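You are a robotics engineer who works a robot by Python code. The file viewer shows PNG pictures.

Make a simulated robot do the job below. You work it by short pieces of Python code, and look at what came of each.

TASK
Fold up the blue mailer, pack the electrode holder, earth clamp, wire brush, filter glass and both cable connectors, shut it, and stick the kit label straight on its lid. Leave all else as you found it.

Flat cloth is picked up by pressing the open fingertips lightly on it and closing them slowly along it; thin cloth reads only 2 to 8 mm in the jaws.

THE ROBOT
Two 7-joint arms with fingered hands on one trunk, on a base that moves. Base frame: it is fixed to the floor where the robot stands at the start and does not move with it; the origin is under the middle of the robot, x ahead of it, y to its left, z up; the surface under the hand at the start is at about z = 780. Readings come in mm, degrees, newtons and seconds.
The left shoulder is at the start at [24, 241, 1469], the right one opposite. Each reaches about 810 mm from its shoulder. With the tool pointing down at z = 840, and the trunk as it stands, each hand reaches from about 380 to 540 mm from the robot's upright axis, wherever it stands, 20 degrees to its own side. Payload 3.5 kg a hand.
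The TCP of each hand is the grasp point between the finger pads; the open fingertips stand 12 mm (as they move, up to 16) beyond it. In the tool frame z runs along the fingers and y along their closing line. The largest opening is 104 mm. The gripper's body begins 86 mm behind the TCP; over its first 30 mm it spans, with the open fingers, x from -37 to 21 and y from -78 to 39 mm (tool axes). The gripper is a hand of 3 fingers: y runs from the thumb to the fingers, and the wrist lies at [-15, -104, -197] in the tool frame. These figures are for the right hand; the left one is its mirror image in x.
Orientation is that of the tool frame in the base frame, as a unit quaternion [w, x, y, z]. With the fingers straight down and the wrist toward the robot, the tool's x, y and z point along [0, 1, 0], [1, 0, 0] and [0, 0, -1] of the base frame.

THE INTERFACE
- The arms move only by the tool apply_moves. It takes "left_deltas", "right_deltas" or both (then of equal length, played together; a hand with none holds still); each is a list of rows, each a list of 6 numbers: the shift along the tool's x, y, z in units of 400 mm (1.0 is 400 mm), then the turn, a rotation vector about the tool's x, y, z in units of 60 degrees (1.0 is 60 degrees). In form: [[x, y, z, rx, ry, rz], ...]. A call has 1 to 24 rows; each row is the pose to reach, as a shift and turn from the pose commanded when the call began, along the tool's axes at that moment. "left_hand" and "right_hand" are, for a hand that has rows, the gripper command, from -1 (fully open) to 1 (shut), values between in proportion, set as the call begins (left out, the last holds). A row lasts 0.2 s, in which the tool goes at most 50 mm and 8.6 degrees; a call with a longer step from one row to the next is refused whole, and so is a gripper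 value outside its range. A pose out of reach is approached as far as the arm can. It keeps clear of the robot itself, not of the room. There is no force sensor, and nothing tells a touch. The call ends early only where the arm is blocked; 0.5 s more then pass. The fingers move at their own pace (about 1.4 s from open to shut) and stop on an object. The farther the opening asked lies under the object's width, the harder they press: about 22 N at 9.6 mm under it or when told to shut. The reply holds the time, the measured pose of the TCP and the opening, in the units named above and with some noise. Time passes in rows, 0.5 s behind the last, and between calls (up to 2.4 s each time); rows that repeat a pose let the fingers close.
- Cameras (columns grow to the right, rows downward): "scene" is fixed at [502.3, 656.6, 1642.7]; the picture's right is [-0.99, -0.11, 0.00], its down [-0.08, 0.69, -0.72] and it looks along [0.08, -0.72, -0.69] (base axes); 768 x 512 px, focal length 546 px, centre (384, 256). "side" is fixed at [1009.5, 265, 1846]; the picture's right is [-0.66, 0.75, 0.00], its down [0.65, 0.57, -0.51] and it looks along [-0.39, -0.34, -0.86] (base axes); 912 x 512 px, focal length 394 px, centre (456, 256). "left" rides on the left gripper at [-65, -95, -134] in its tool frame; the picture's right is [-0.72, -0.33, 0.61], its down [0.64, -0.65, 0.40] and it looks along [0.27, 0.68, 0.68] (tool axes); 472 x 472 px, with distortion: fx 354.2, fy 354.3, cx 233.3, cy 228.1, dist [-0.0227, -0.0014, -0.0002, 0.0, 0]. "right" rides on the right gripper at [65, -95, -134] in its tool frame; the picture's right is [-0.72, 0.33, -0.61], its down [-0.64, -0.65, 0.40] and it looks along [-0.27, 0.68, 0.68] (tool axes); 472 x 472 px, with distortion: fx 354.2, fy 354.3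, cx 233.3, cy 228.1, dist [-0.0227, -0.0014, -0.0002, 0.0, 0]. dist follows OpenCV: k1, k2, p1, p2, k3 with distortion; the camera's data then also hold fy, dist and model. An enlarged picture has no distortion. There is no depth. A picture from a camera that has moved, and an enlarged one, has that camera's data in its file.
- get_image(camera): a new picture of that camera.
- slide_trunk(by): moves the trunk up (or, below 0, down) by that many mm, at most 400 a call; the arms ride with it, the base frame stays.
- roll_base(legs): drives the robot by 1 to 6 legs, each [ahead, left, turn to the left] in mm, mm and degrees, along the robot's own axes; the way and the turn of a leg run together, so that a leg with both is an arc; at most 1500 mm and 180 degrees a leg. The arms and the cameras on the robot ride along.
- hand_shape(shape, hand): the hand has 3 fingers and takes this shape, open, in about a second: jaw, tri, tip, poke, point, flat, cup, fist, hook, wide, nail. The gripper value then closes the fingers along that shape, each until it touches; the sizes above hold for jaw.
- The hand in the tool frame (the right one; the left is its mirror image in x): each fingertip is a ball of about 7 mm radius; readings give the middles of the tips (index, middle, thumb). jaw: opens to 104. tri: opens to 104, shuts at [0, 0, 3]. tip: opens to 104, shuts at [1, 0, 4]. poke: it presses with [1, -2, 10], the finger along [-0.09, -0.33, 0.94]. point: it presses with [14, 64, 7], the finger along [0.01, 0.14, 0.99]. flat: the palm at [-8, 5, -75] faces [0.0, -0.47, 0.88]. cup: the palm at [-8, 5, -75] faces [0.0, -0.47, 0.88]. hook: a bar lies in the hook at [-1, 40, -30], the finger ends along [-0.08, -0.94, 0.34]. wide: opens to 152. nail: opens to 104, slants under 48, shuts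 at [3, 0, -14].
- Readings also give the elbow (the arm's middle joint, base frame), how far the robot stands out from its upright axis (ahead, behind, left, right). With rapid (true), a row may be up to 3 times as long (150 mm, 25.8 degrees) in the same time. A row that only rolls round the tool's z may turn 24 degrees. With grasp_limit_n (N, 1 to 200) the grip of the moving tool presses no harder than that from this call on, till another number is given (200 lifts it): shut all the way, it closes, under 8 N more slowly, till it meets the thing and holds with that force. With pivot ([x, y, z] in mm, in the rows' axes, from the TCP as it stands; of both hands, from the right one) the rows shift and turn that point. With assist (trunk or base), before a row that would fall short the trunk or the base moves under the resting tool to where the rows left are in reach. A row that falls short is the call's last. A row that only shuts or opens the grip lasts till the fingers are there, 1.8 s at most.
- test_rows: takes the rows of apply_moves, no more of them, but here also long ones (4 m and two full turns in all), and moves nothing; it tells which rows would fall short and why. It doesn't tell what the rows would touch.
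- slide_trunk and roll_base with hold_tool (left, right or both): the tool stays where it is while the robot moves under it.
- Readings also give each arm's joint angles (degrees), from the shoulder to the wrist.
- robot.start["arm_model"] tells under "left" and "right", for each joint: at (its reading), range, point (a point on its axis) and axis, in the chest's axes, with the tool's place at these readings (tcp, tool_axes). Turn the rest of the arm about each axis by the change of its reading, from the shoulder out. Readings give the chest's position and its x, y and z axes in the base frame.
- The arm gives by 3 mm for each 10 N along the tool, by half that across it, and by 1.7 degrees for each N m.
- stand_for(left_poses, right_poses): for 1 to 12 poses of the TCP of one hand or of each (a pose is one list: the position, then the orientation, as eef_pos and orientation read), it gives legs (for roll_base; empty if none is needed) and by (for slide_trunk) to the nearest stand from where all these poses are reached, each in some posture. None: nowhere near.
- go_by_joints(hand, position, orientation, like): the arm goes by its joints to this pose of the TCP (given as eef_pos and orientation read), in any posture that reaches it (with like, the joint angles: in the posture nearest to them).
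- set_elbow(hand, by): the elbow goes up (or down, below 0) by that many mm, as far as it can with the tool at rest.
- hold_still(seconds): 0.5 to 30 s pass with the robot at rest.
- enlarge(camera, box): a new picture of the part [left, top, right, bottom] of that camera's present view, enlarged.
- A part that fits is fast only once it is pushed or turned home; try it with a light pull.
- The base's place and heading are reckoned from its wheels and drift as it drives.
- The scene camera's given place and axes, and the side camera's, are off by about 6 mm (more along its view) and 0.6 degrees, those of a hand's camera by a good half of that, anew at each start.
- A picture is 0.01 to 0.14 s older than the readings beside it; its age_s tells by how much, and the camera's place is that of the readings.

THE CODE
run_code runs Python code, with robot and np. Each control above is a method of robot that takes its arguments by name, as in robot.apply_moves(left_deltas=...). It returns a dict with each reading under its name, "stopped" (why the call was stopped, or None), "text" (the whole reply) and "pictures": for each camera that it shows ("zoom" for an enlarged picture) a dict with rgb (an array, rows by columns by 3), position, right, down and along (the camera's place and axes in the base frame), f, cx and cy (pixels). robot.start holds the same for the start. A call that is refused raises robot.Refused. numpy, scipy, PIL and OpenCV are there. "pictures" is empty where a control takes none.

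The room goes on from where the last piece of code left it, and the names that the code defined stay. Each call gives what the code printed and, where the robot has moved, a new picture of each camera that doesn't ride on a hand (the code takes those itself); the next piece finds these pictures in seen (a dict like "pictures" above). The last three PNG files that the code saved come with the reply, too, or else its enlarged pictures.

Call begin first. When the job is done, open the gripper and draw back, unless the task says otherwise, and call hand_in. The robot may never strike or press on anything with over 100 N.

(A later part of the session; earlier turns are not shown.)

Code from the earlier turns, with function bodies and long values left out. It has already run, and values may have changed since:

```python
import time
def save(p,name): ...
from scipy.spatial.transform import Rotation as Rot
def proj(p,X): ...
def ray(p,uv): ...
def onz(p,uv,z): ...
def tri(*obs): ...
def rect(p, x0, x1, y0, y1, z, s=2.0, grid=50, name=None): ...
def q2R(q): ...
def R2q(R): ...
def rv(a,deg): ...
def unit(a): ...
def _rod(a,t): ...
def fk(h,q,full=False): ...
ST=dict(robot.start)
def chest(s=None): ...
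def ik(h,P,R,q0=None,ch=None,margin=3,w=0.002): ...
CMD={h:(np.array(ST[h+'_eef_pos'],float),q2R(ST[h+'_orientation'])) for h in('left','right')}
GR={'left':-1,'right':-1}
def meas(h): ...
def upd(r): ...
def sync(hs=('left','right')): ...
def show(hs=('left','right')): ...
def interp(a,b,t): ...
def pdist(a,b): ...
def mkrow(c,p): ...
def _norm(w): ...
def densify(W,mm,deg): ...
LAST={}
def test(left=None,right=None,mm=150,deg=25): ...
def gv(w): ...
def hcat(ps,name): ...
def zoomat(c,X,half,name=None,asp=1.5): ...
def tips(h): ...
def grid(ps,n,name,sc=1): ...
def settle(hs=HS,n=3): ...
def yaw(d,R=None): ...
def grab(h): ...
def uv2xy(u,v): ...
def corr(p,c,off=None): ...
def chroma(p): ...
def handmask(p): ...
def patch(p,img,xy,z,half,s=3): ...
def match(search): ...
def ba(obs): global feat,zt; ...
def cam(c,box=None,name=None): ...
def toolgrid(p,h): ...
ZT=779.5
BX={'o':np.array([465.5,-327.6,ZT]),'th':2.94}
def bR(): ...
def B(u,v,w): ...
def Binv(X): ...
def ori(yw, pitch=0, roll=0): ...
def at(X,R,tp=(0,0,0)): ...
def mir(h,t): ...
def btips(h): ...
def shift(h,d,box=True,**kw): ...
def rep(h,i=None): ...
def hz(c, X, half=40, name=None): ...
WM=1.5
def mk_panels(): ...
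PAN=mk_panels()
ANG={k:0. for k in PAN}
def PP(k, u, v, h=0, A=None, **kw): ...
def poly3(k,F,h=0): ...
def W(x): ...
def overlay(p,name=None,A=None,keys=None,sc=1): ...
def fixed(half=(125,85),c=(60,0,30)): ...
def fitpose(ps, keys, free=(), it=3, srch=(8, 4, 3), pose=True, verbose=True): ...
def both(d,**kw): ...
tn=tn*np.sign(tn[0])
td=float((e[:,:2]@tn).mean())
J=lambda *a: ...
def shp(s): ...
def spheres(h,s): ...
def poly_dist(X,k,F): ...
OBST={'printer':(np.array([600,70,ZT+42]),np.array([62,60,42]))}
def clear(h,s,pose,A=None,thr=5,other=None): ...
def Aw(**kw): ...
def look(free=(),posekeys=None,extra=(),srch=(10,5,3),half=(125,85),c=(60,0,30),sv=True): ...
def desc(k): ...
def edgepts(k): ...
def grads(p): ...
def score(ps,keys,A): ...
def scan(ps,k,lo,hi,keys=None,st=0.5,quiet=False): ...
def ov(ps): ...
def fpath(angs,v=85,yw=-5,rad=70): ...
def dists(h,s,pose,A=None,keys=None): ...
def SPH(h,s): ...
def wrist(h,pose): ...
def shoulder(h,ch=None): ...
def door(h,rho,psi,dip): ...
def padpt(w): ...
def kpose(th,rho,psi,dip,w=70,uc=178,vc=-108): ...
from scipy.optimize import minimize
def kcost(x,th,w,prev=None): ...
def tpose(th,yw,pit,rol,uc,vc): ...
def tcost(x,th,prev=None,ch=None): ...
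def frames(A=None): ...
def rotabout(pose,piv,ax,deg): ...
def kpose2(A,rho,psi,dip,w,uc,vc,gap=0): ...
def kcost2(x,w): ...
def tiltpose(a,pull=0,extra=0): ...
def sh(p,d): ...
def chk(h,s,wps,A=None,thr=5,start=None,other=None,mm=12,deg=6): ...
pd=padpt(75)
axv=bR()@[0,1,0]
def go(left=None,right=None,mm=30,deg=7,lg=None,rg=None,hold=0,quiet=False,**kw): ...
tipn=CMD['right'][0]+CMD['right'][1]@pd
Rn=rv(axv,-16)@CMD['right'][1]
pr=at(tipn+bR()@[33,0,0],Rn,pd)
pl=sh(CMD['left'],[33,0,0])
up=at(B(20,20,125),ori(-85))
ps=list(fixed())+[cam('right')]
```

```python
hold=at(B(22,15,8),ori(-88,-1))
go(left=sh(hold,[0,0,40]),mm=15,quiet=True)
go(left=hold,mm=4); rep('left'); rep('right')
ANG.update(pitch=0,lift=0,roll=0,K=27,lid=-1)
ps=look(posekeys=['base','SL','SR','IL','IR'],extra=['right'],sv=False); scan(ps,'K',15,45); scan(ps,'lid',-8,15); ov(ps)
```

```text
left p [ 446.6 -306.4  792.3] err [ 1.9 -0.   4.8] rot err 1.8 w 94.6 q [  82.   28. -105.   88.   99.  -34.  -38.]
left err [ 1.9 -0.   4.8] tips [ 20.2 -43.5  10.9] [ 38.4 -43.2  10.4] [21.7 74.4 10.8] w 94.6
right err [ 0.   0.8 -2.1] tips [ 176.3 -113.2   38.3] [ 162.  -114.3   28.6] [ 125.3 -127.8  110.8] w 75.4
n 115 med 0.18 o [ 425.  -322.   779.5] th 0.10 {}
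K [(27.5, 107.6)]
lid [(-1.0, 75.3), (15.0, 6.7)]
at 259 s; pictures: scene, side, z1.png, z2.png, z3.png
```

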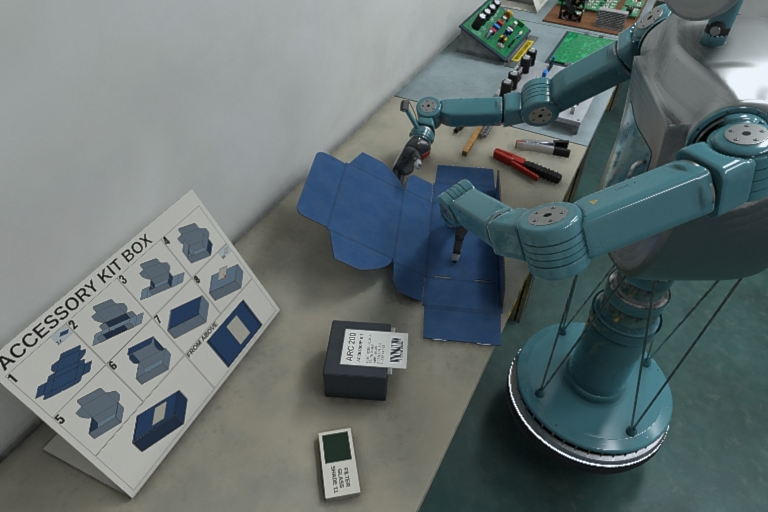

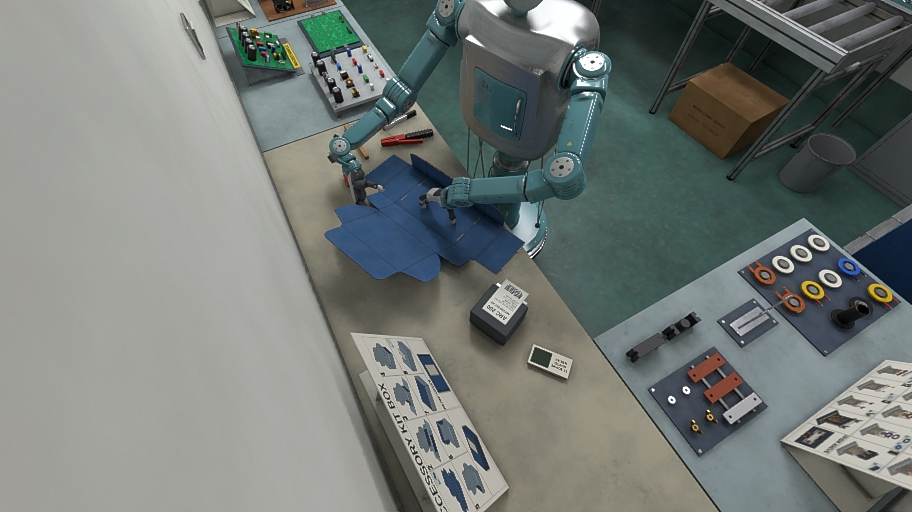

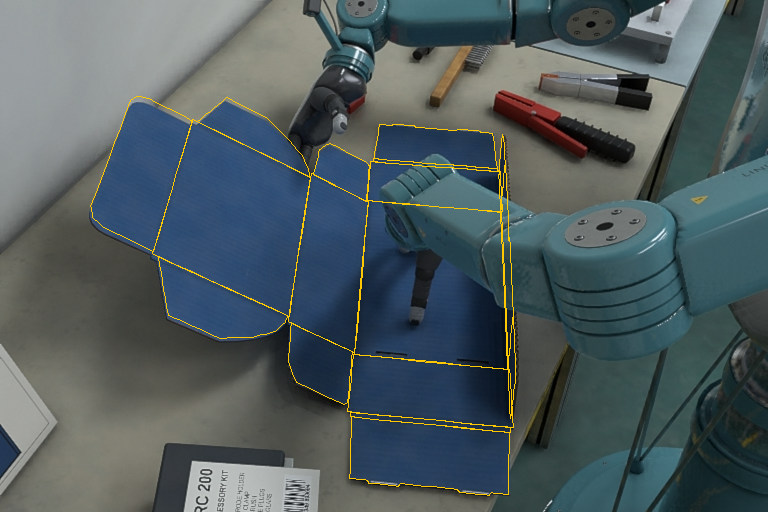

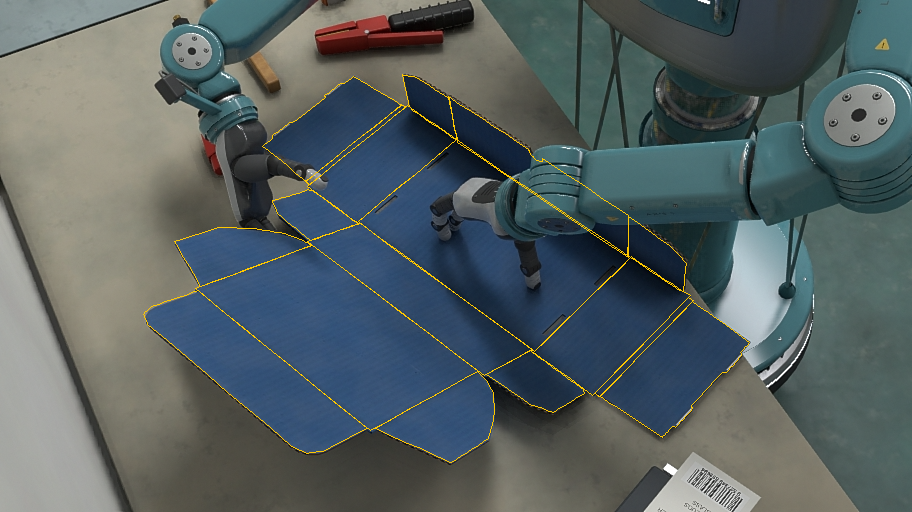

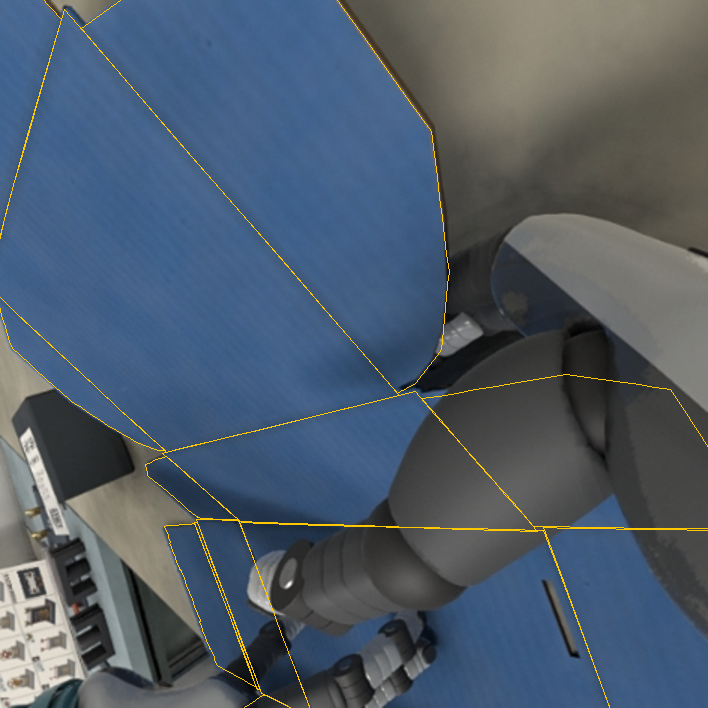

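```python
def kp(th,uc=None):
    rho=np.interp(th,[28,45,70,90,130],[32,42,62,72,80]); dip=np.interp(th,[28,50,90],[-7,-4,0]); 
    return kpose2(Aw(K=th,lid=0),rho,-5,dip,75,uc or np.interp(th,[28,50],[180,176]),-113)
for th in(28,40,55,70,83,100,115,130):
    p=kp(th); print(th,Binv(p[0]+p[1]@pd),round(np.linalg.norm(wrist('right',p)-shoulder('right'))),clear('right',75,p,Aw(K=th),thr=4,other=('left',104,hold)),{k:v for k,v in clear('left',104,hold,Aw(K=th),thr=12).items() if 'base' not in k and 'table' not in k})
test(right=[kp(t) for t in(40,55,70,83)])
```

```text
28 [ 172.8 -113.    39.5] 553 {'i3-lid': -0.3, 'm3-lid': 1.4, 'i1-fR': 1.7, 'i2-fR': 3.1, 'i3-fR': 1.8} {}
40 [ 160.8 -113.    56.8] 524 {'m3-K': 2.1, 'i3-lid': -0.3, 'm3-lid': 0.0, 'i1-fR': 1.2, 'i2-fR': 2.8, 'i3-fR': 1.7} {}
55 [ 143.2 -113.    73.5] 492 {'m3-K': 1.1, 'i3-lid': 0.9, 'm3-lid': 0.0, 'palm-eKR': 3.7, 'i1-fR': 1.6, 'i2-fR': 3.7, 'i3-fR': 2.7} {}
70 [ 122.9 -113.    86.9] 467 {'m3-K': 1.1, 'i3-lid': 1.7, 'm3-lid': 0.0, 'i1-fR': 1.9, 'i3-fR': 3.4} {}
83 [ 103.6 -113.    93.8] 450 {'m3-K': 1.2, 'i3-lid': 3.6, 'm3-lid': 0.0, 'i1-fR': 3.6} {}
100 [  77.2 -113.    96.5] 433 {'m3-K': 1.4, 'm3-lid': 0.0} {'flange-lid': -32.8, 'palm-lid': 4.2, 'flange-tuck': -14.4, 'flange-fL': -31.9}
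115 [  54.2 -113.    92.7] 423 {'m3-K': 2.0, 'm3-lid': 0.0} {'m1-K': 3.7, 'palm-K': 8.5, 'cam-lid': -6.9, 'flange-lid': -20.6, 'm1-lid': -4.0, 'palm-lid': -20.0, 't1-lid': 1.8, 'flange-tuck': 1.4, 'flange-fL': -10.6}
130 [  32.5 -113.    83.3] 420 {'m3-K': 2.7, 'm3-lid': -0.0, 'm3-fR': 3.7} {'i1-K': 5.0, 'm1-K': -9.0, 'm2-K': 1.4, 't1-K': -0.0, 't2-K': 2.8, 'cam-lid': -17.8, 'i1-lid': -9.0, 'm1-lid': -6.0, 'palm-lid': -7.6, 't1-lid': -12.9, 't2-lid': 2.1, 'cam-tuck': 7.1, 'cam-fL': -17.8}
every row is in reach
right fingertips at the last pose, as now bent (base frame): [[532.0, -434.0, 881.0], [527.0, -434.0, 865.0], [447.0, -443.0, 908.0]]
at 261 s; pictures: scene, side
```

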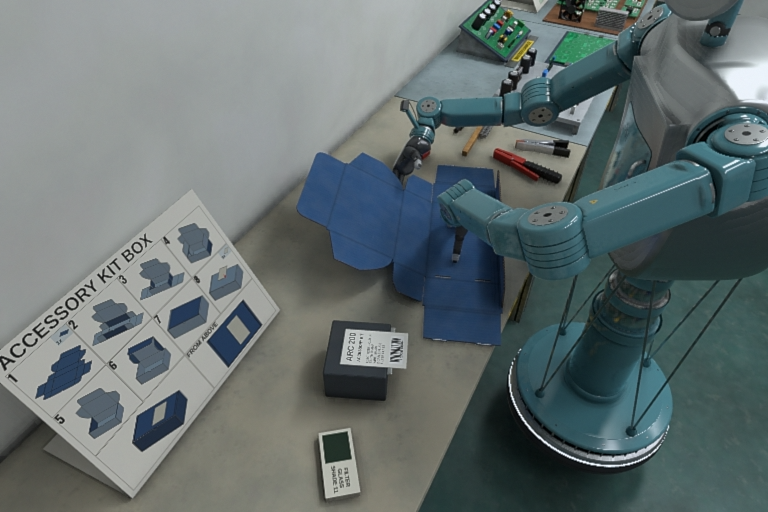

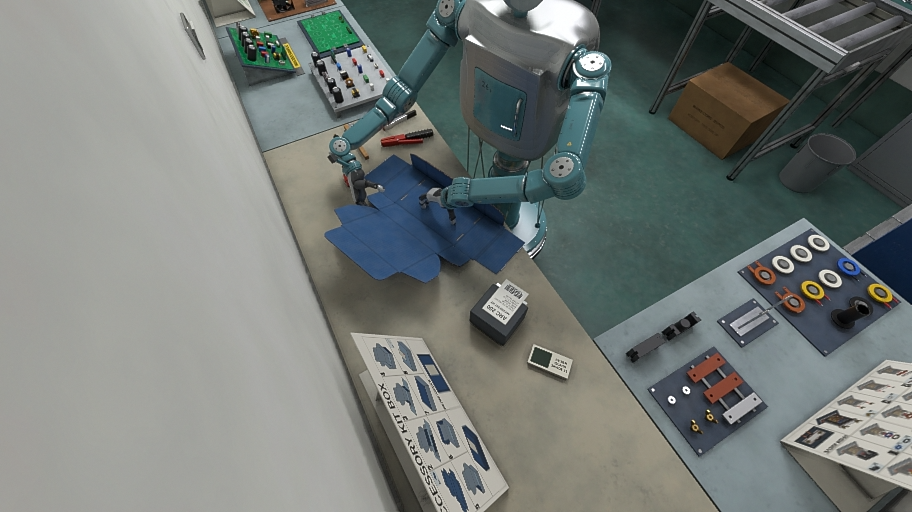

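```python
go(right=[kp(t) for t in np.arange(28,85,4)],mm=8,hold=1); rep('left'); rep('right')
ANG['K']=82
BK=['base','SL','SR','IL','IR']
ps=look(posekeys=BK,extra=['right'],sv=False); scan(ps,'K',65,95); overlay(ps[1],'z3.png')
go(right=[kp(t) for t in np.arange(80,43,-4)],mm=10,hold=1)
ps=look(posekeys=BK,sv=False); scan(ps,'K',35,80); scan(ps,'lid',-8,15); ov(ps)
```

```text
right p [ 488.3 -442.6  891.9] err [ 1.1 -0.4  0.1] rot err 0.4 w 73.1 q [ 16.  15.  -3.  91.  87. -60.  34.]
left err [ 0.5 -0.   6.1] tips [ 16.2 -42.8  12.2] [ 33.5 -42.3  11.6] [18.4 75.  12.1] w 95.6
right err [ 1.1 -0.4  0.1] tips [ 106.5 -113.6  103.6] [ 101.3 -112.7   86.3] [  20.9 -121.3  128.3] w 73.1
n 167 med 0.56 o [ 424.  -323.5  779.5] th -0.33 {}
K [(82.5, 90.9), (65.5, 33.7), (90.5, 31.3)]
right p [ 553.8 -447.   874.2] err [ 0.9 -0.9 -1.2] rot err 0.6 w 74.5 q [ 35.  16. -10.  68.  84. -70.  56.]
n 125 med 0.26 o [ 423.7 -323.1  779.5] th -0.36 {}
K [(49.5, 104.2), (67.0, 12.2), (59.5, 9.5)]
lid [(-1.0, 79.7), (15.0, 11.1)]
at 274 s; pictures: scene, side, z3.png, z1.png, z2.png
```

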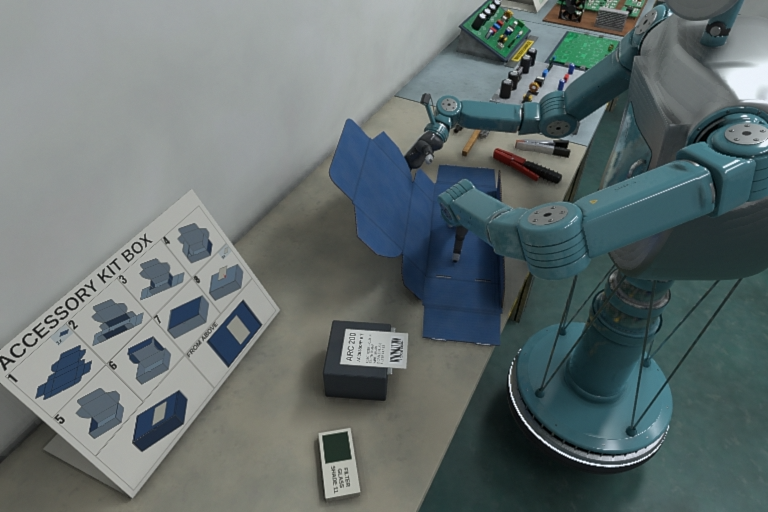

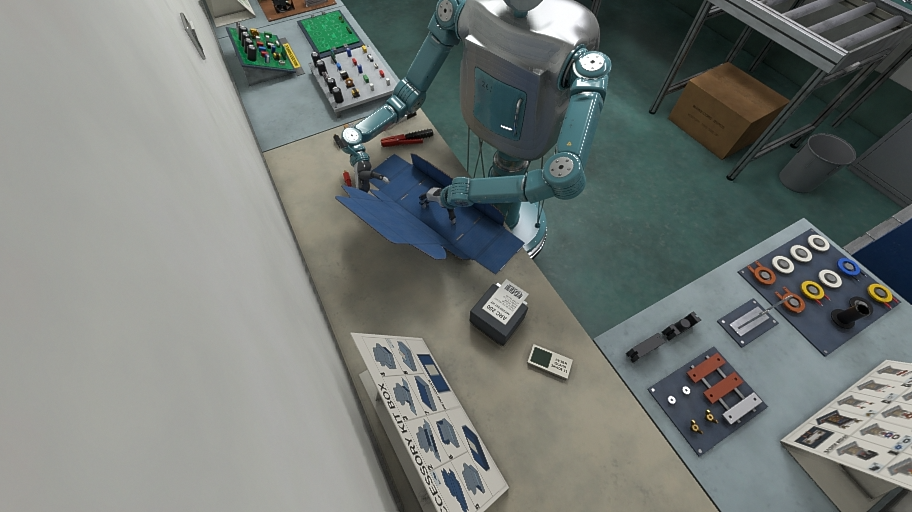

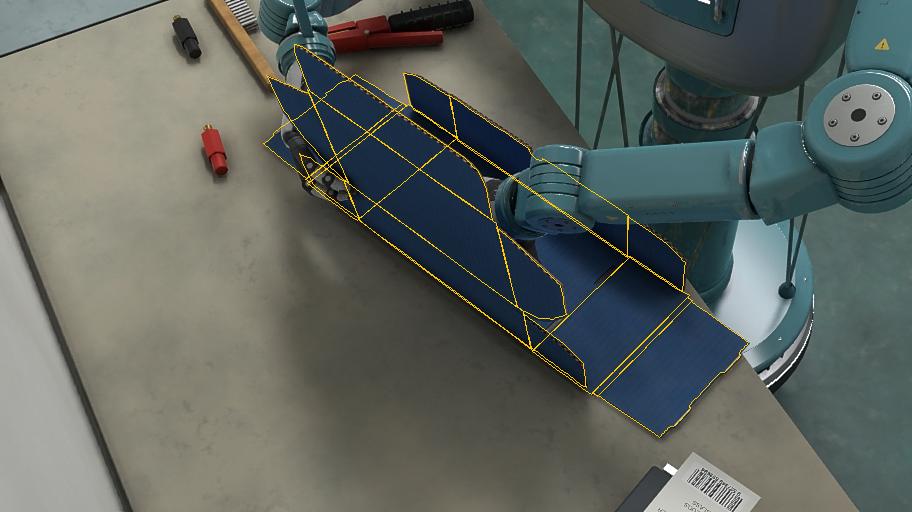

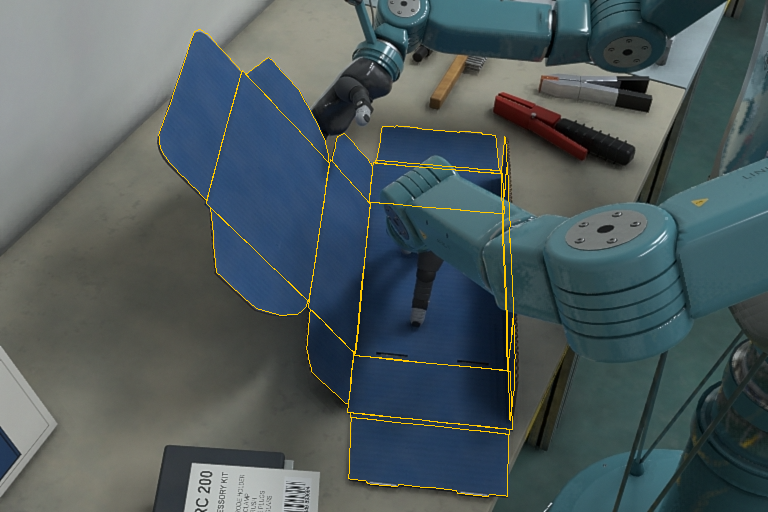

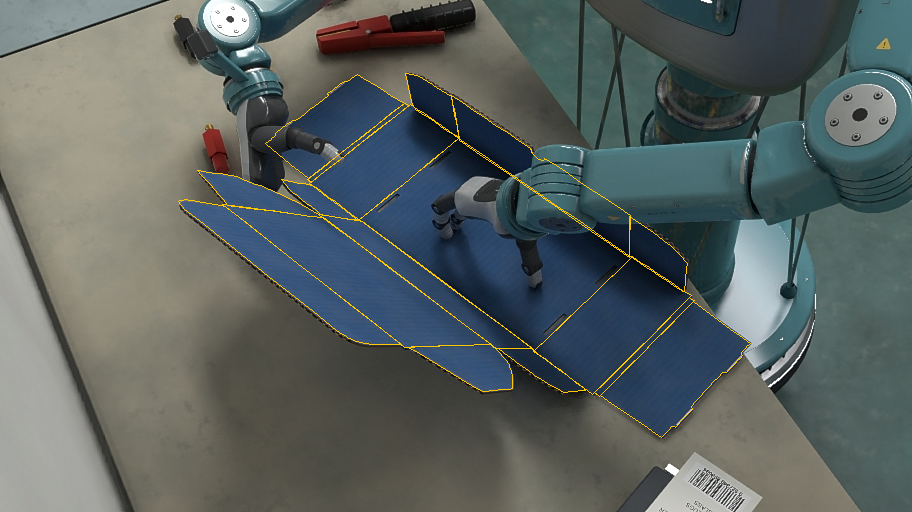

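```python
shift('left',[0,0,20],mm=6); shift('left',[-15,0,95])
r=upd(robot.slide_trunk(by=60,hold_tool='both')); print(r['stopped']); upd(robot.hold_still(seconds=0.5)); show()
hold2=at(B(-80,-15,8.0),ori(-15,-1.5))
for th in(100,115,126,130):
    p=kp(th); print(th,clear('right',75,p,Aw(K=th),thr=4,other=('left',104,hold2)),{k:v for k,v in clear('left',104,hold2,Aw(K=th,lid=3),thr=20).items() if 'base' not in k and 'table' not in k})
test(left=[sh(hold2,[0,0,100]),hold2],mm=50,deg=8)
```

```text
None
left p [ 427.6 -302.   902.2] err [-2.1  4.3 -0.3] rot err 0.3 w 95.6 q [  87.   30. -106.   94.  100.  -38.  -32.]
right p [ 554.7 -446.3  872.5] err [ 1.8 -0.2 -2.9] rot err 0.5 w 74.5 q [ 39.  12. -10.  44.  87. -68.  39.]
100 {'m3-K': 1.4, 'm3-lid': 0.0} {'i1-F': 15.8, 'palm-F': 5.3}
115 {'m3-K': 2.0, 'm3-lid': 0.0} {'i1-F': 15.8, 'palm-F': 5.3}
126 {'m3-K': 2.5, 'm3-lid': -0.0, 'm3-fR': 3.8} {'i1-F': 15.8, 'palm-F': 5.3, 'flange-tuck': 19.7}
130 {'m3-K': 2.7, 'm3-lid': -0.0, 'm3-fR': 3.7} {'i1-F': 15.8, 'palm-F': 5.3, 'flange-tuck': -2.3}
every row is in reach
left fingertips at the last pose, as now bent (base frame): [[399.0, -356.0, 782.0], [403.0, -340.0, 781.0], [286.0, -319.0, 787.0]]
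at 282 s; pictures: scene, side
```

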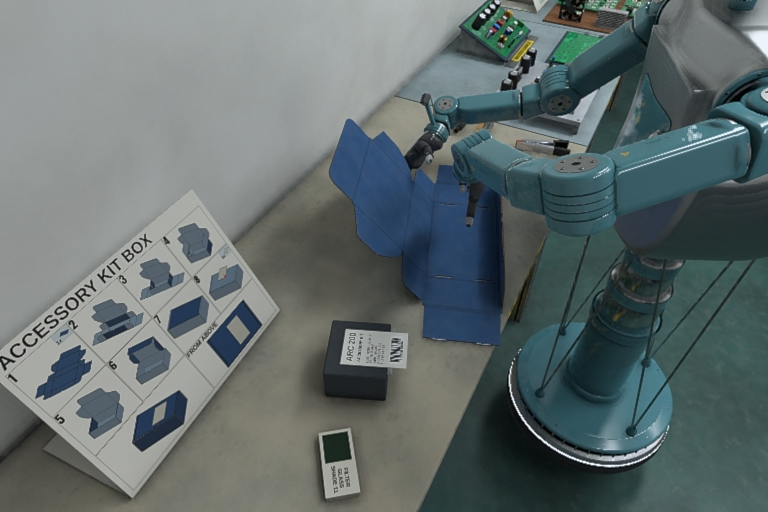

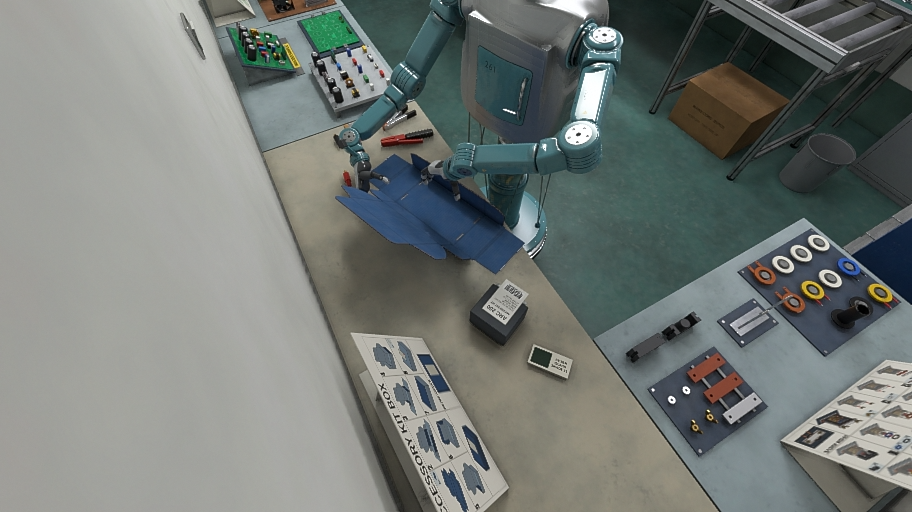

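```python
go(left=sh(hold2,[0,0,105])); print(ST['left_elbow'])
r=upd(robot.set_elbow(hand='left',by=-150)); upd(robot.hold_still(seconds=0.5)); show('left'); print(ST['left_elbow'])
go(left=sh(hold2,[0,0,16]),mm=12); 
go(left=hold2,mm=4); rep('left'); print(Binv(np.array(ST['left_elbow'])),Binv(wrist('left',CMD['left'])))
ps=look(posekeys=BK,extra=['left'],sv=False); scan(ps,'K',35,80); ov(ps)
```

```text
left p [ 342.1 -334.4  892.4] err [-1.5  3.2 -0.1] rot err 0.4 w 95.6 q [ 68.  20. -98. 123.  23. -90.  90.]
[300.8, -19.5, 1108.3]
left p [ 343.9 -333.9  892.5] err [0.3 3.7 0. ] rot err 0.4 w 95.6 q [ 22.  10. -55. 123.  -5. -97.  41.]
[140.2, -71.5, 962.0]
left p [ 342.5 -334.8  800.6] err [-1.1  2.8 -2.9] rot err 0.4 w 95.6 q [ 16.  12. -57. 110.  -9. -80.  45.]
left p [ 345.3 -336.9  792.9] err [1.7 0.7 5.4] rot err 2.0 w 93.8 q [ 15.  13. -58. 108. -11. -76.  46.]
left err [1.7 0.7 5.4] tips [-23.7 -35.4  11.5] [-20.6 -18.9  10.6] [-135.7    1.4   11.5] w 93.8
[-318.2  264.6  174.4] [-171.6   25.1  207.7]
n 125 med 0.29 o [ 423.7 -322.9  779.5] th -0.36 {}
K [(49.5, 111.4), (67.0, 14.8), (80.0, 10.7)]
at 294 s; pictures: scene, side, z1.png, z2.png, z3.png
```

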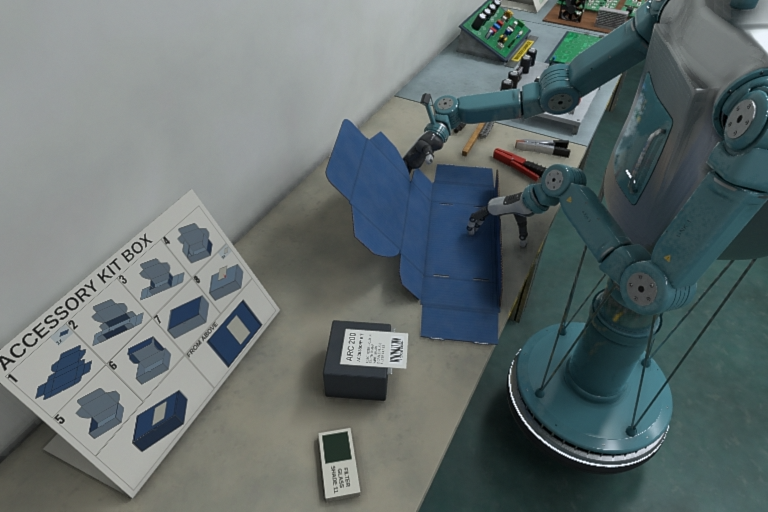

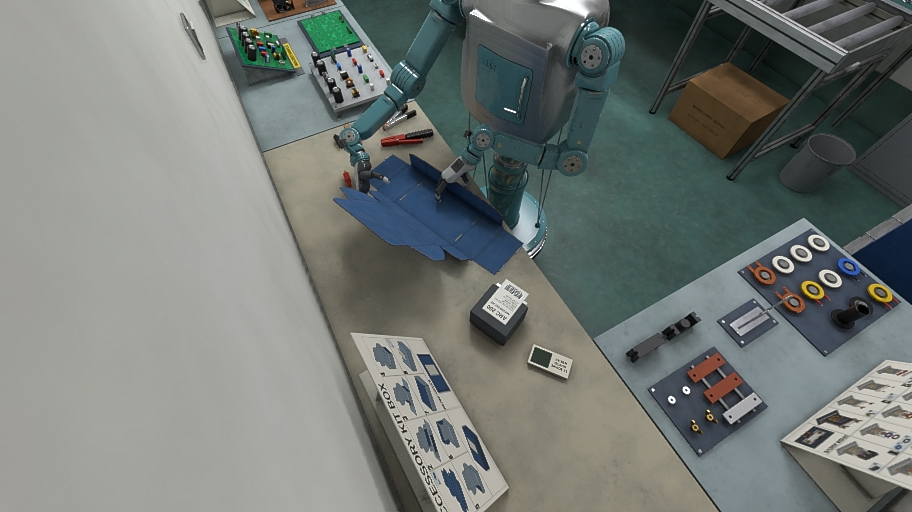

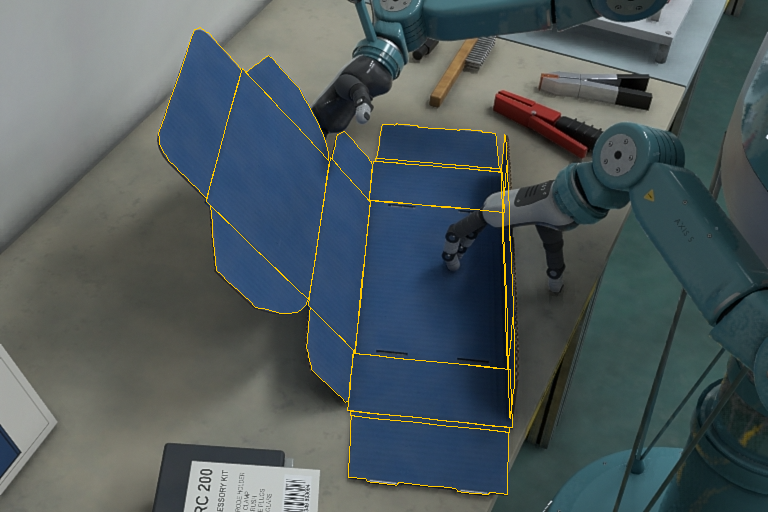

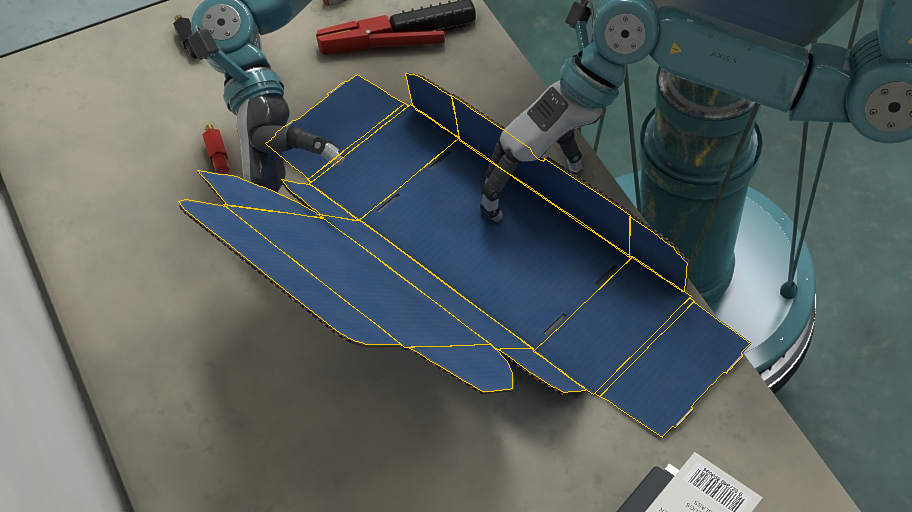

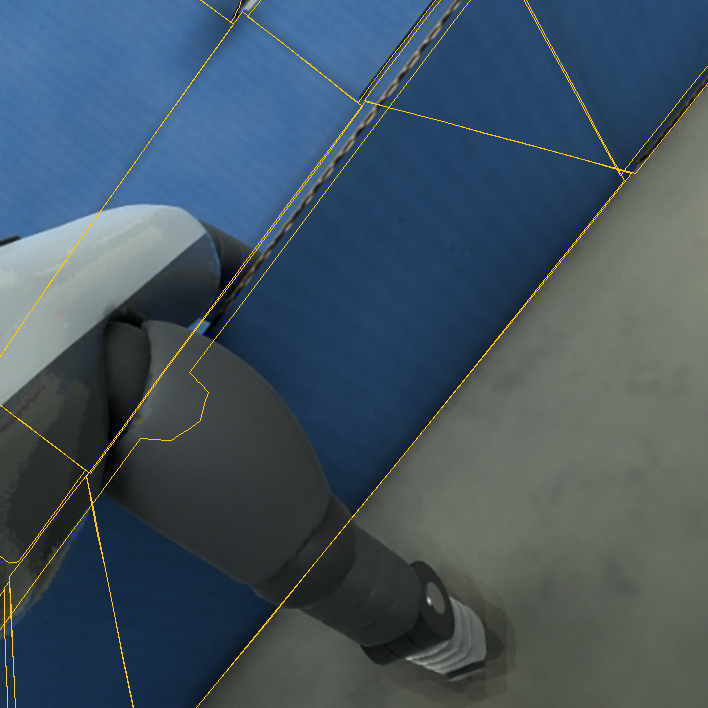

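```python
def kp(th,uc=None):
    rho=np.interp(th,[28,45,70,90,130],[32,42,62,72,78]); dip=np.interp(th,[28,50,90,130],[-7,-4,0,4]); 
    return kpose2(Aw(K=th,lid=0),rho,-5,dip,75,uc or np.interp(th,[28,50],[180,176]),-113)
print(clear('right',75,kp(126),Aw(K=126),thr=25))
go(right=[kp(t) for t in np.arange(48,105,4)],mm=9,hold=1); rep('left'); print(ST['right_elbow'])
ps=look(posekeys=BK,sv=False); scan(ps,'K',85,115)
go(right=[kp(t) for t in np.arange(104,125,4)],mm=8,hold=2); rep('left'); print(ST['right_elbow'])
ps=look(posekeys=BK,sv=False); scan(ps,'K',105,135,keys=['K','eKL','eKR']); scan(ps,'lid',-8,15); overlay(ps[0],'z3.png')
go(right=[kp(t) for t in np.arange(120,75,-4)],mm=10,hold=1)
ps=look(posekeys=BK,sv=False); scan(ps,'K',70,105); scan(ps,'lid',-8,15); ov(ps)
```

```text
{'i2-K': 20.3, 'i3-K': 19.6, 'm1-K': 18.8, 'm2-K': 7.1, 'm3-K': 2.6, 'i2-lid': 14.9, 'i3-lid': 12.2, 'm2-lid': 7.3, 'm3-lid': -0.0, 'i1-eKR': 25.0, 'i2-eKR': 22.9, 'i3-eKR': 22.9, 'm1-eKR': 9.0, 'm2-eKR': 8.0, 'm3-eKR': 8.4, 'palm-eKR': 19.4, 'i1-fR': 14.7, 'i2-fR': 14.5, 'i3-fR': 13.5, 'm1-fR': 13.7, 'm2-fR': 7.2, 'm3-fR': 3.6, 'palm-fR': 12.7, 't1-fR': 12.7, 't2-fR': 25.0}
right p [ 453.4 -444.5  889.9] err [ 0.8 -1.6 -0.3] rot err 0.1 w 74.6 q [ 10.  12.  -1.  81.  92. -59.  13.]
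left err [2.  0.7 6.7] tips [-23.4 -35.6  13.3] [-19.6 -19.1  11.8] [-135.4    1.2   12.3] w 95.6
[91.3, -637.7, 957.1]
n 215 med 0.48 o [ 424.7 -324.3  779.5] th -0.79 {}
K [(103.5, 76.0), (91.0, 34.9), (96.0, 23.1)]
right p [ 423.2 -443.9  879.1] err [ 1.3 -0.1 -0.7] rot err 0.7 w 74.6 q [  4.  12.  -1.  86.  94. -56.   8.]
left err [0.6 2.3 6.4] tips [-25.6 -32.8  12.8] [-20.6 -16.   10.9] [-137.9    3.2   12.2] w 95.7
[58.5, -642.4, 951.0]
n 220 med 0.30 o [ 424.5 -323.8  779.5] th -0.83 {}
K [(122.5, 23.5), (126.5, 21.2), (105.0, 18.2)]
lid [(1.0, 51.3), (12.0, 12.8)]
right p [ 498.6 -444.5  889.3] err [ 0.2  0.9 -1.7] rot err 0.2 w 74.9 q [ 20.  13.  -5.  71.  92. -60.  23.]
n 192 med 0.59 o [ 422.7 -324.1  779.5] th -1.27 {}
K [(90.0, 85.7), (73.0, 19.8), (105.0, 18.5)]
lid [(1.0, 59.7), (10.5, 11.2), (-7.5, 10.0)]
at 310 s; pictures: scene, side, z3.png, z1.png, z2.png
```

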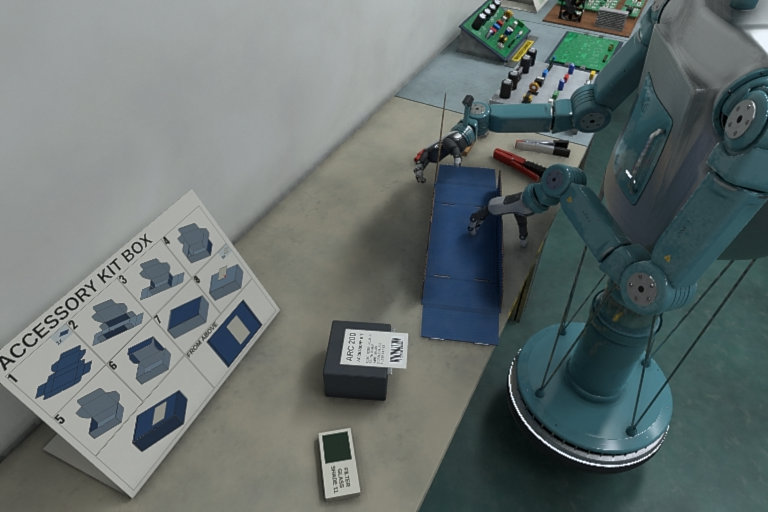

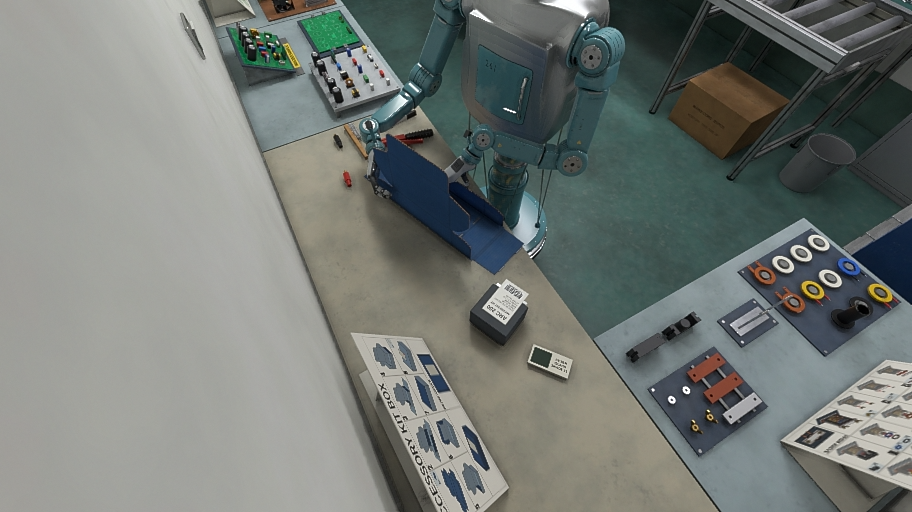

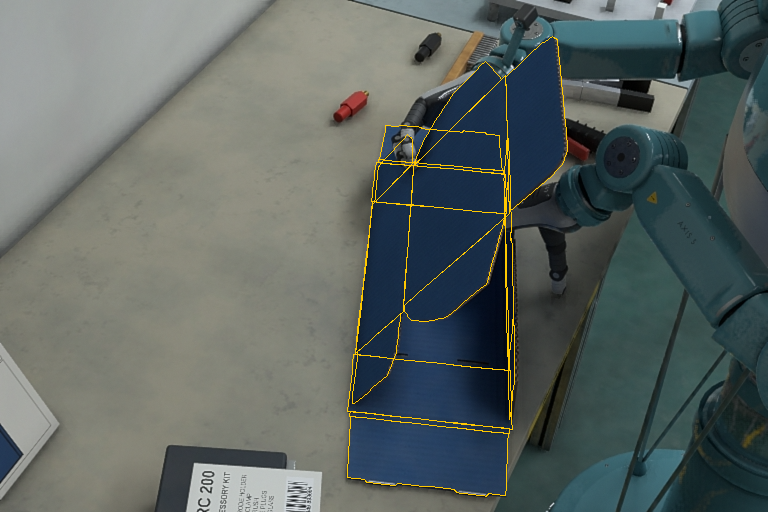

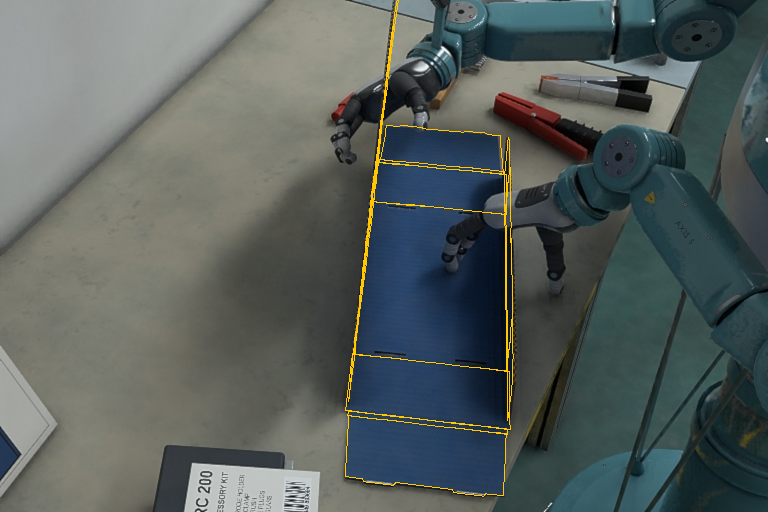

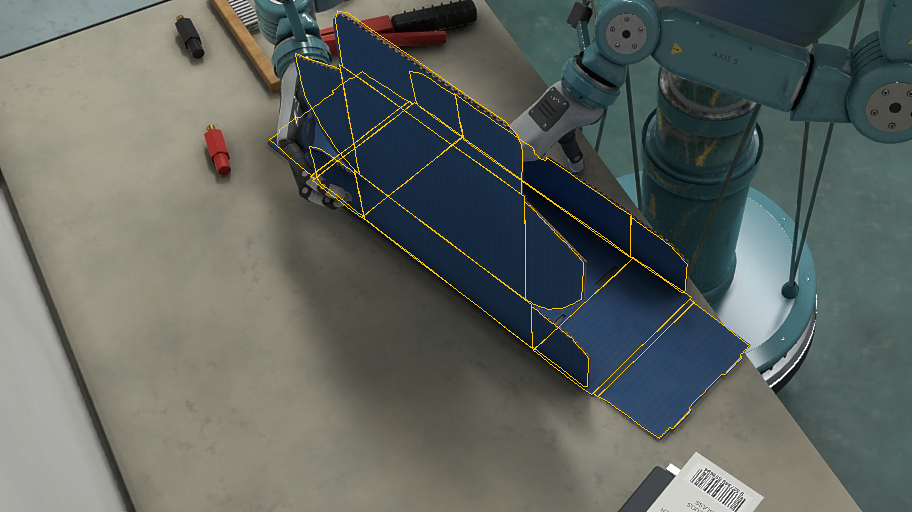

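```python
ANG.update(lid=0.5)
def alldist(h,s,pose,F,keys=None,other=None):
    n,C,r=SPH(h,s); Xw=pose[0]+C@pose[1].T; X=Binv(Xw)
    D={k:poly_dist(X,k,F)-r for k in (keys or PAN)}
    dn=np.maximum(td-Xw[:,:2]@tn,0); D['table']=np.where(dn>0,np.hypot(dn,np.maximum(Xw[:,2]-ZT,0)),Xw[:,2]-ZT)-r
    for k,(c,hw) in OBST.items(): D[k]=np.linalg.norm(np.maximum(abs(Xw-c)-hw,0),axis=1)-r
    if other is not None:
        n2,C2,r2=SPH(other[0],other[1]); X2=(other[2][0]+C2@other[2][1].T)[::2]
        D['other']=(np.linalg.norm(Xw[:,None]-X2,axis=-1)-r2[::2]).min(1)-r-10
    return n,D
def chestgap(h,pose):
    c,C=chest(); w=C.T@(wrist(h,pose)-c); return np.hypot(max(w[0]-60,0),max(abs(w[1])-110,0))
def pushpose(h,s,fin,k,F,uv,R,side=-1,rad=None):
    rad=rad or (9.3 if fin=='t' else 8.5)
    Rk,t=F[k]; return at(W(Rk@np.array([uv[0],uv[1],WM+side*rad])+t),R,mir(h,shp(s)[fin][2]))
def plan_push(h,s,fin,k,states,uv0,priors,other=None,keys=None,uvtol=(8,8),side=-1,margin=7,wr=0.004,reach=555,verbose=True,soft={}):
    out=[]; xp=None
    for j,(A,R0) in enumerate(zip(states,priors)):
        F=frames(A); u0=np.array(uv0[j] if np.ndim(uv0)==2 else uv0,float)
        def mk(x): return pushpose(h,s,fin,k,F,u0+x[3:],Rot.from_rotvec(np.radians(x[:3])).as_matrix()@R0,side)
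        def cost(x):
            p=mk(x); n,D=alldist(h,s,p,F,keys,other); c=0
            for kk,d in D.items():
                m=np.where(n==fin+'3',0,np.where(n==fin+'2',2,margin-2)) if kk==k else soft.get(kk,margin)
                c+=(np.maximum(m-d,0)**2).max()
            c+=max(np.linalg.norm(wrist(h,p)-shoulder(h))-reach,0)**2*.3+max(150-chestgap(h,p),0)**2*.1
            c+=wr*(x[:3]**2).sum()+((x[3:]/np.array(uvtol))**2).sum()*2
            if xp is not None: c+=wr*((x-xp)[:3]**2).sum()
            return c
        x=np.zeros(5) if xp is None else xp
        if cost(np.zeros(5))<cost(x): x=np.zeros(5)
        if cost(x)>0.3:
            x=minimize(cost,x,method='Nelder-Mead',options=dict(xatol=0.3,fatol=0.05,maxfev=260,initial_simplex=x+np.vstack([np.zeros(5),np.diag([10,10,10,4,4])]))).x
        xp=x; p=mk(x); out.append(p)
        if verbose: print(j,x,'c %.1f'%cost(x),'wr',Binv(wrist(h,p)).round(0),round(np.linalg.norm(wrist(h,p)-shoulder(h))),clear(h,s,p,A,4,other))
    return out
KR=['base','F','K','lid','eFR','eKR','SR','TR','IR','fR']; KL=[k.replace('R','L') for k in KR]
es=[-12,0,25,50,75,100,122]
t=time.time()
pKR=plan_push('right','point','i','eKR',[Aw(eKR=e) for e in es],(122,-190),[door('right',75,np.interp(e,[0,122],[0,20]),25) for e in es],other=('left',104,hold2),keys=KR)
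pFR=plan_push('right','point','i','eFR',[Aw(eKR=90,eFR=e) for e in es],(-122,-190),[ori(np.interp(e,[0,122],[30,85]),5) for e in es],other=('left',104,hold2),keys=KR)
print(time.time()-t)
```

```text
0 [ 6.6 -2.9 -7.8  2.   0.1] c 49.6 wr [ -89. -348.  113.] 468 {'i2-eKR': -3.7, 'i3-eKR': -7.0}
1 [  7.8  -5.8 -18.5   2.7   4.3] c 51.5 wr [-131. -309.  102.] 446 {'i2-eKR': -3.7, 'i3-eKR': -7.0}
2 [ 8.4  1.8  7.   0.2 -6.7] c 2.3 wr [ -91. -390.  120.] 472 {'i2-eKR': 1.4, 'i3-eKR': -0.6}
3 [ 4.2  1.   3.5  0.1 -0. ] c 0.1 wr [-135. -343.  132.] 425 {'i2-eKR': 3.5, 'i3-eKR': 0.1}
4 [1.9 2.2 2.5 0.2 0.3] c 0.1 wr [-162. -302.  143.] 395 {'i3-eKR': 0.1}
5 [-0.7  5.3  4.6  0.8  0.3] c 0.2 wr [-166. -264.  161.] 375 {'i3-eKR': 0.1}
6 [-3.2  9.   4.4  1.   0.8] c 0.5 wr [-161. -223.  179.] 365 {'i3-eKR': 0.1}
0 [0. 0. 0. 0. 0.] c 0.0 wr [-241. -302.  229.] 280 {'i3-eFR': 0.1}
1 [0. 0. 0. 0. 0.] c 0.0 wr [-228. -305.  228.] 288 {'i3-eFR': 0.1}
2 [0. 0. 0. 0. 0.] c 0.0 wr [-177. -328.  226.] 324 {'i3-eFR': 0.1}
3 [0. 0. 0. 0. 0.] c 0.0 wr [-125. -335.  224.] 362 {'i3-eFR': 0.1}
4 [0. 0. 0. 0. 0.] c 0.0 wr [ -77. -328.  223.] 397 {'i3-eFR': 0.1}
5 [0. 0. 0. 0. 0.] c 0.0 wr [ -37. -309.  222.] 426 {'i3-eFR': 0.1}
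6 [0. 0. 0. 0. 0.] c 0.2 wr [ -10. -287.  223.] 445 {'i3-eFR': 0.1}
2.790663003921509
at 310 s; pictures: none, as the robot has not moved
```

```python
es=[-14,0,25,50,75,100,122]
pKR=plan_push('right','poke','i','eKR',[Aw(eKR=e) for e in es],(122,-192),[door('right',75,np.interp(e,[0,122],[-5,50]),25) for e in es],other=('left',104,hold2),keys=KR)
pFR=plan_push('right','poke','i','eFR',[Aw(eKR=90,eFR=e) for e in es],(-122,-192),[ori(np.interp(e,[0,122],[45,95]),25) for e in es],other=('left',104,hold2),keys=KR)
cur=CMD['right']; out1=sh(cur,[0,-110,25]); chk('right',75,[sh(cur,[0,-40,5]),out1],thr=6)
chk('right','poke',[sh(pKR[0],[0,-30,20]),pKR[0]],start=out1,thr=6)
test(right=[out1,sh(pKR[0],[0,-30,20])]+pKR)
```

```text
0 [ 1.1 -1.2 -0.4 -0.1 -0.3] c 0.0 wr [  14. -375.  130.] 532 {'i3-eKR': 0.1}
1 [ 2.3 -2.1 -0.4 -0.  -1.4] c 0.1 wr [  -2. -382.  125.] 525 {'i3-eKR': 0.1}
2 [ 2.3 -2.1 -0.4 -0.  -1.4] c 0.1 wr [ -64. -358.  124.] 478 {'i3-eKR': 0.1}
3 [0. 0. 0. 0. 0.] c 0.0 wr [-113. -314.  136.] 431 {'i3-eKR': 0.1}
4 [0. 0. 0. 0. 0.] c 0.0 wr [-152. -259.  136.] 404 {'i3-eKR': 0.1}
5 [-4.3  5.5  6.5  1.6  0.9] c 0.5 wr [-155. -209.  160.] 386 {'i3-eKR': 0.1}
6 [-4.8  9.4  4.5  0.9  0.8] c 0.6 wr [-156. -144.  171.] 391 {'i3-eKR': 0.1}
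0 [ 2.7 -7.6 -2.4 -3.4 -1.8] c 0.7 wr [-238. -329.  161.] 345 {'i2-eFR': 2.8, 'i3-eFR': 0.1}
1 [ 3.1 -6.5 -2.  -2.7 -1.4] c 0.5 wr [-220. -334.  161.] 355 {'i2-eFR': 2.5, 'i3-eFR': 0.1}
2 [ 3.7 -5.4 -2.  -2.1 -1.2] c 0.4 wr [-164. -352.  160.] 387 {'i2-eFR': 2.1, 'i3-eFR': 0.1}
3 [ 5.9 -5.5 -1.1 -1.1 -0.5] c 0.3 wr [-110. -357.  152.] 427 {'i2-eFR': 1.9, 'i3-eFR': 0.1}
4 [ 9.7 -4.6  0.  -0.  -0.1] c 0.5 wr [ -57. -352.  140.] 470 {'i2-eFR': 1.8, 'i3-eFR': 0.1}
5 [14.  -4.8  1.  -0.6  0.9] c 1.0 wr [ -18. -335.  127.] 503 {'i2-eFR': 1.7, 'i3-eFR': 0.1}
6 [17.5 -0.1 -0.1  0.2  1.8] c 1.5 wr [  10. -314.  115.] 529 {'i2-eFR': 1.6, 'i3-eFR': 0.1}
n 11 reach 517 {}
n 11 reach 532 {'t2-eKR': (-3.0, 10), 't3-eKR': (-2.5, 10)}
every row is in reach
right fingertips at the last pose, as now bent (base frame): [[474.0, -465.0, 813.0], [463.0, -466.0, 800.0], [421.0, -394.0, 832.0]]
at 312 s; pictures: scene, side
```

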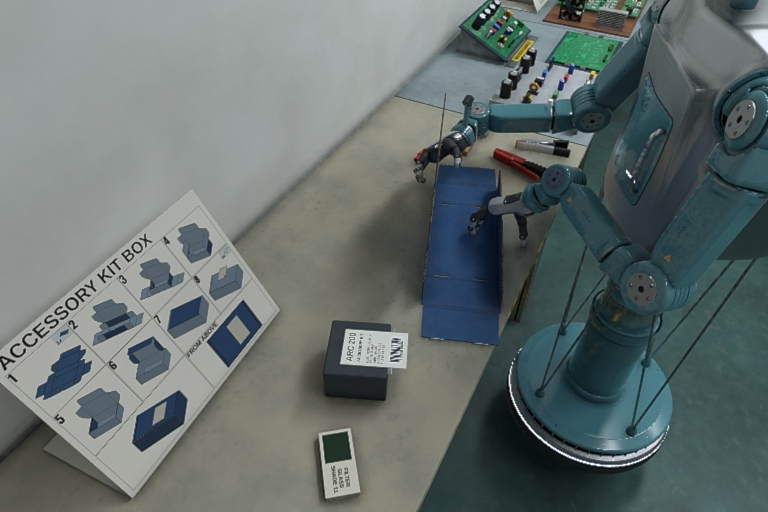

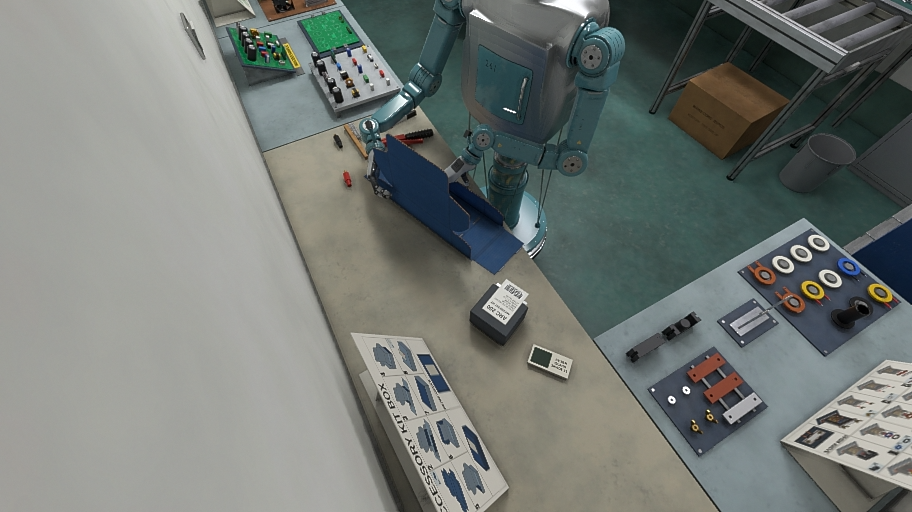

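```python
es=[-12,0,25,50,75,100,122]
pKR=plan_push('right','poke','i','eKR',[Aw(eKR=e) for e in es],[(122,-199)]+[(122,-194)]*6,[door('right',75,np.interp(e,[0,122],[-5,38]),25) for e in es],other=('left',104,hold2),keys=KR,verbose=False)
out1=sh(cur,[0,-130,25])
go(right=[sh(cur,[0,-40,5]),out1],mm=15)
upd(robot.hand_shape(shape='poke',hand='right')); print(ST['right_fingertips'])
go(right=[sh(pKR[0],[0,-30,20]),pKR[0]],mm=12)
go(right=pKR[1:],mm=8,hold=2); rep('right',0); rep('left'); print(ST['right_fingertips'])
ANG['eKR']=120
ps=look(posekeys=['base','SL','IL','IR','lid','tuck','fL','fR'],extra=['right'],sv=False); scan(ps,'eKR',95,135); hcat([overlay(ps[0]),overlay(ps[2])],'z3.png')
go(right=[pKR[5],pKR[4],sh(pKR[3],[0,0,0])],mm=10); 
ps=look(posekeys=['base','SL','IL','IR','lid','tuck','fL','fR'],extra=['right'],sv=False); scan(ps,'eKR',60,120); overlay(ps[0],'z1.png'); overlay(ps[2],'z2.png',sc=1.5)
```

```text
right p [ 497.7 -575.1  915.2] err [ 2.2  0.2 -0.8] rot err 0.2 w 74.9 q [ 23.  25.   3.  63. 100. -73.  19.]
[[1.2, 3.2, 4.2], [-8.9, -3.1, -42.3], [12.7, 1.2, -36.2]]
right p [ 523.7 -526.1  819.4] err [ 0.3 -0.4 -1.2] rot err 0.5 w 0.0 q [ 26.  19.  -6.  60.  83. -56.   2.]
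right p [ 441.8 -430.8  820.9] err [ 0.1  0.4 -1. ] rot err 0.2 w 0.0 q [ -8.  -1. -14. 107.  -5. -41.  85.]
right err [ 0.1  0.4 -1. ] tips [  22.4 -102.4   43.5] tool [ 3.2 -2.5  2.1] w 0.0
left err [1.6 1.7 6.5] tips [-22.1 -33.7  12.9] [-17.4 -16.4  11.6] [-134.7    1.2   12.3] w 95.7
[[3.2, -2.5, 2.1], [-9.0, -4.4, -47.9], [5.6, -4.0, -40.6]]
n 219 med 0.74 o [ 425.7 -324.1  779.5] th -0.61 {}
eKR [(121.5, 12.8), (113.5, 5.8), (95.0, 4.1)]
right p [ 457.7 -506.7  820.1] err [ 1.2 -0.5 -0.5] rot err 0.5 w 0.0 q [ 13.  44. -42.  94.  47. -10.  78.]
n 184 med 0.46 o [ 425.3 -324.   779.5] th -0.79 {}
eKR [(91.0, 11.8), (67.0, 2.4)]
at 335 s; pictures: scene, side, z3.png, z1.png, z2.png
```

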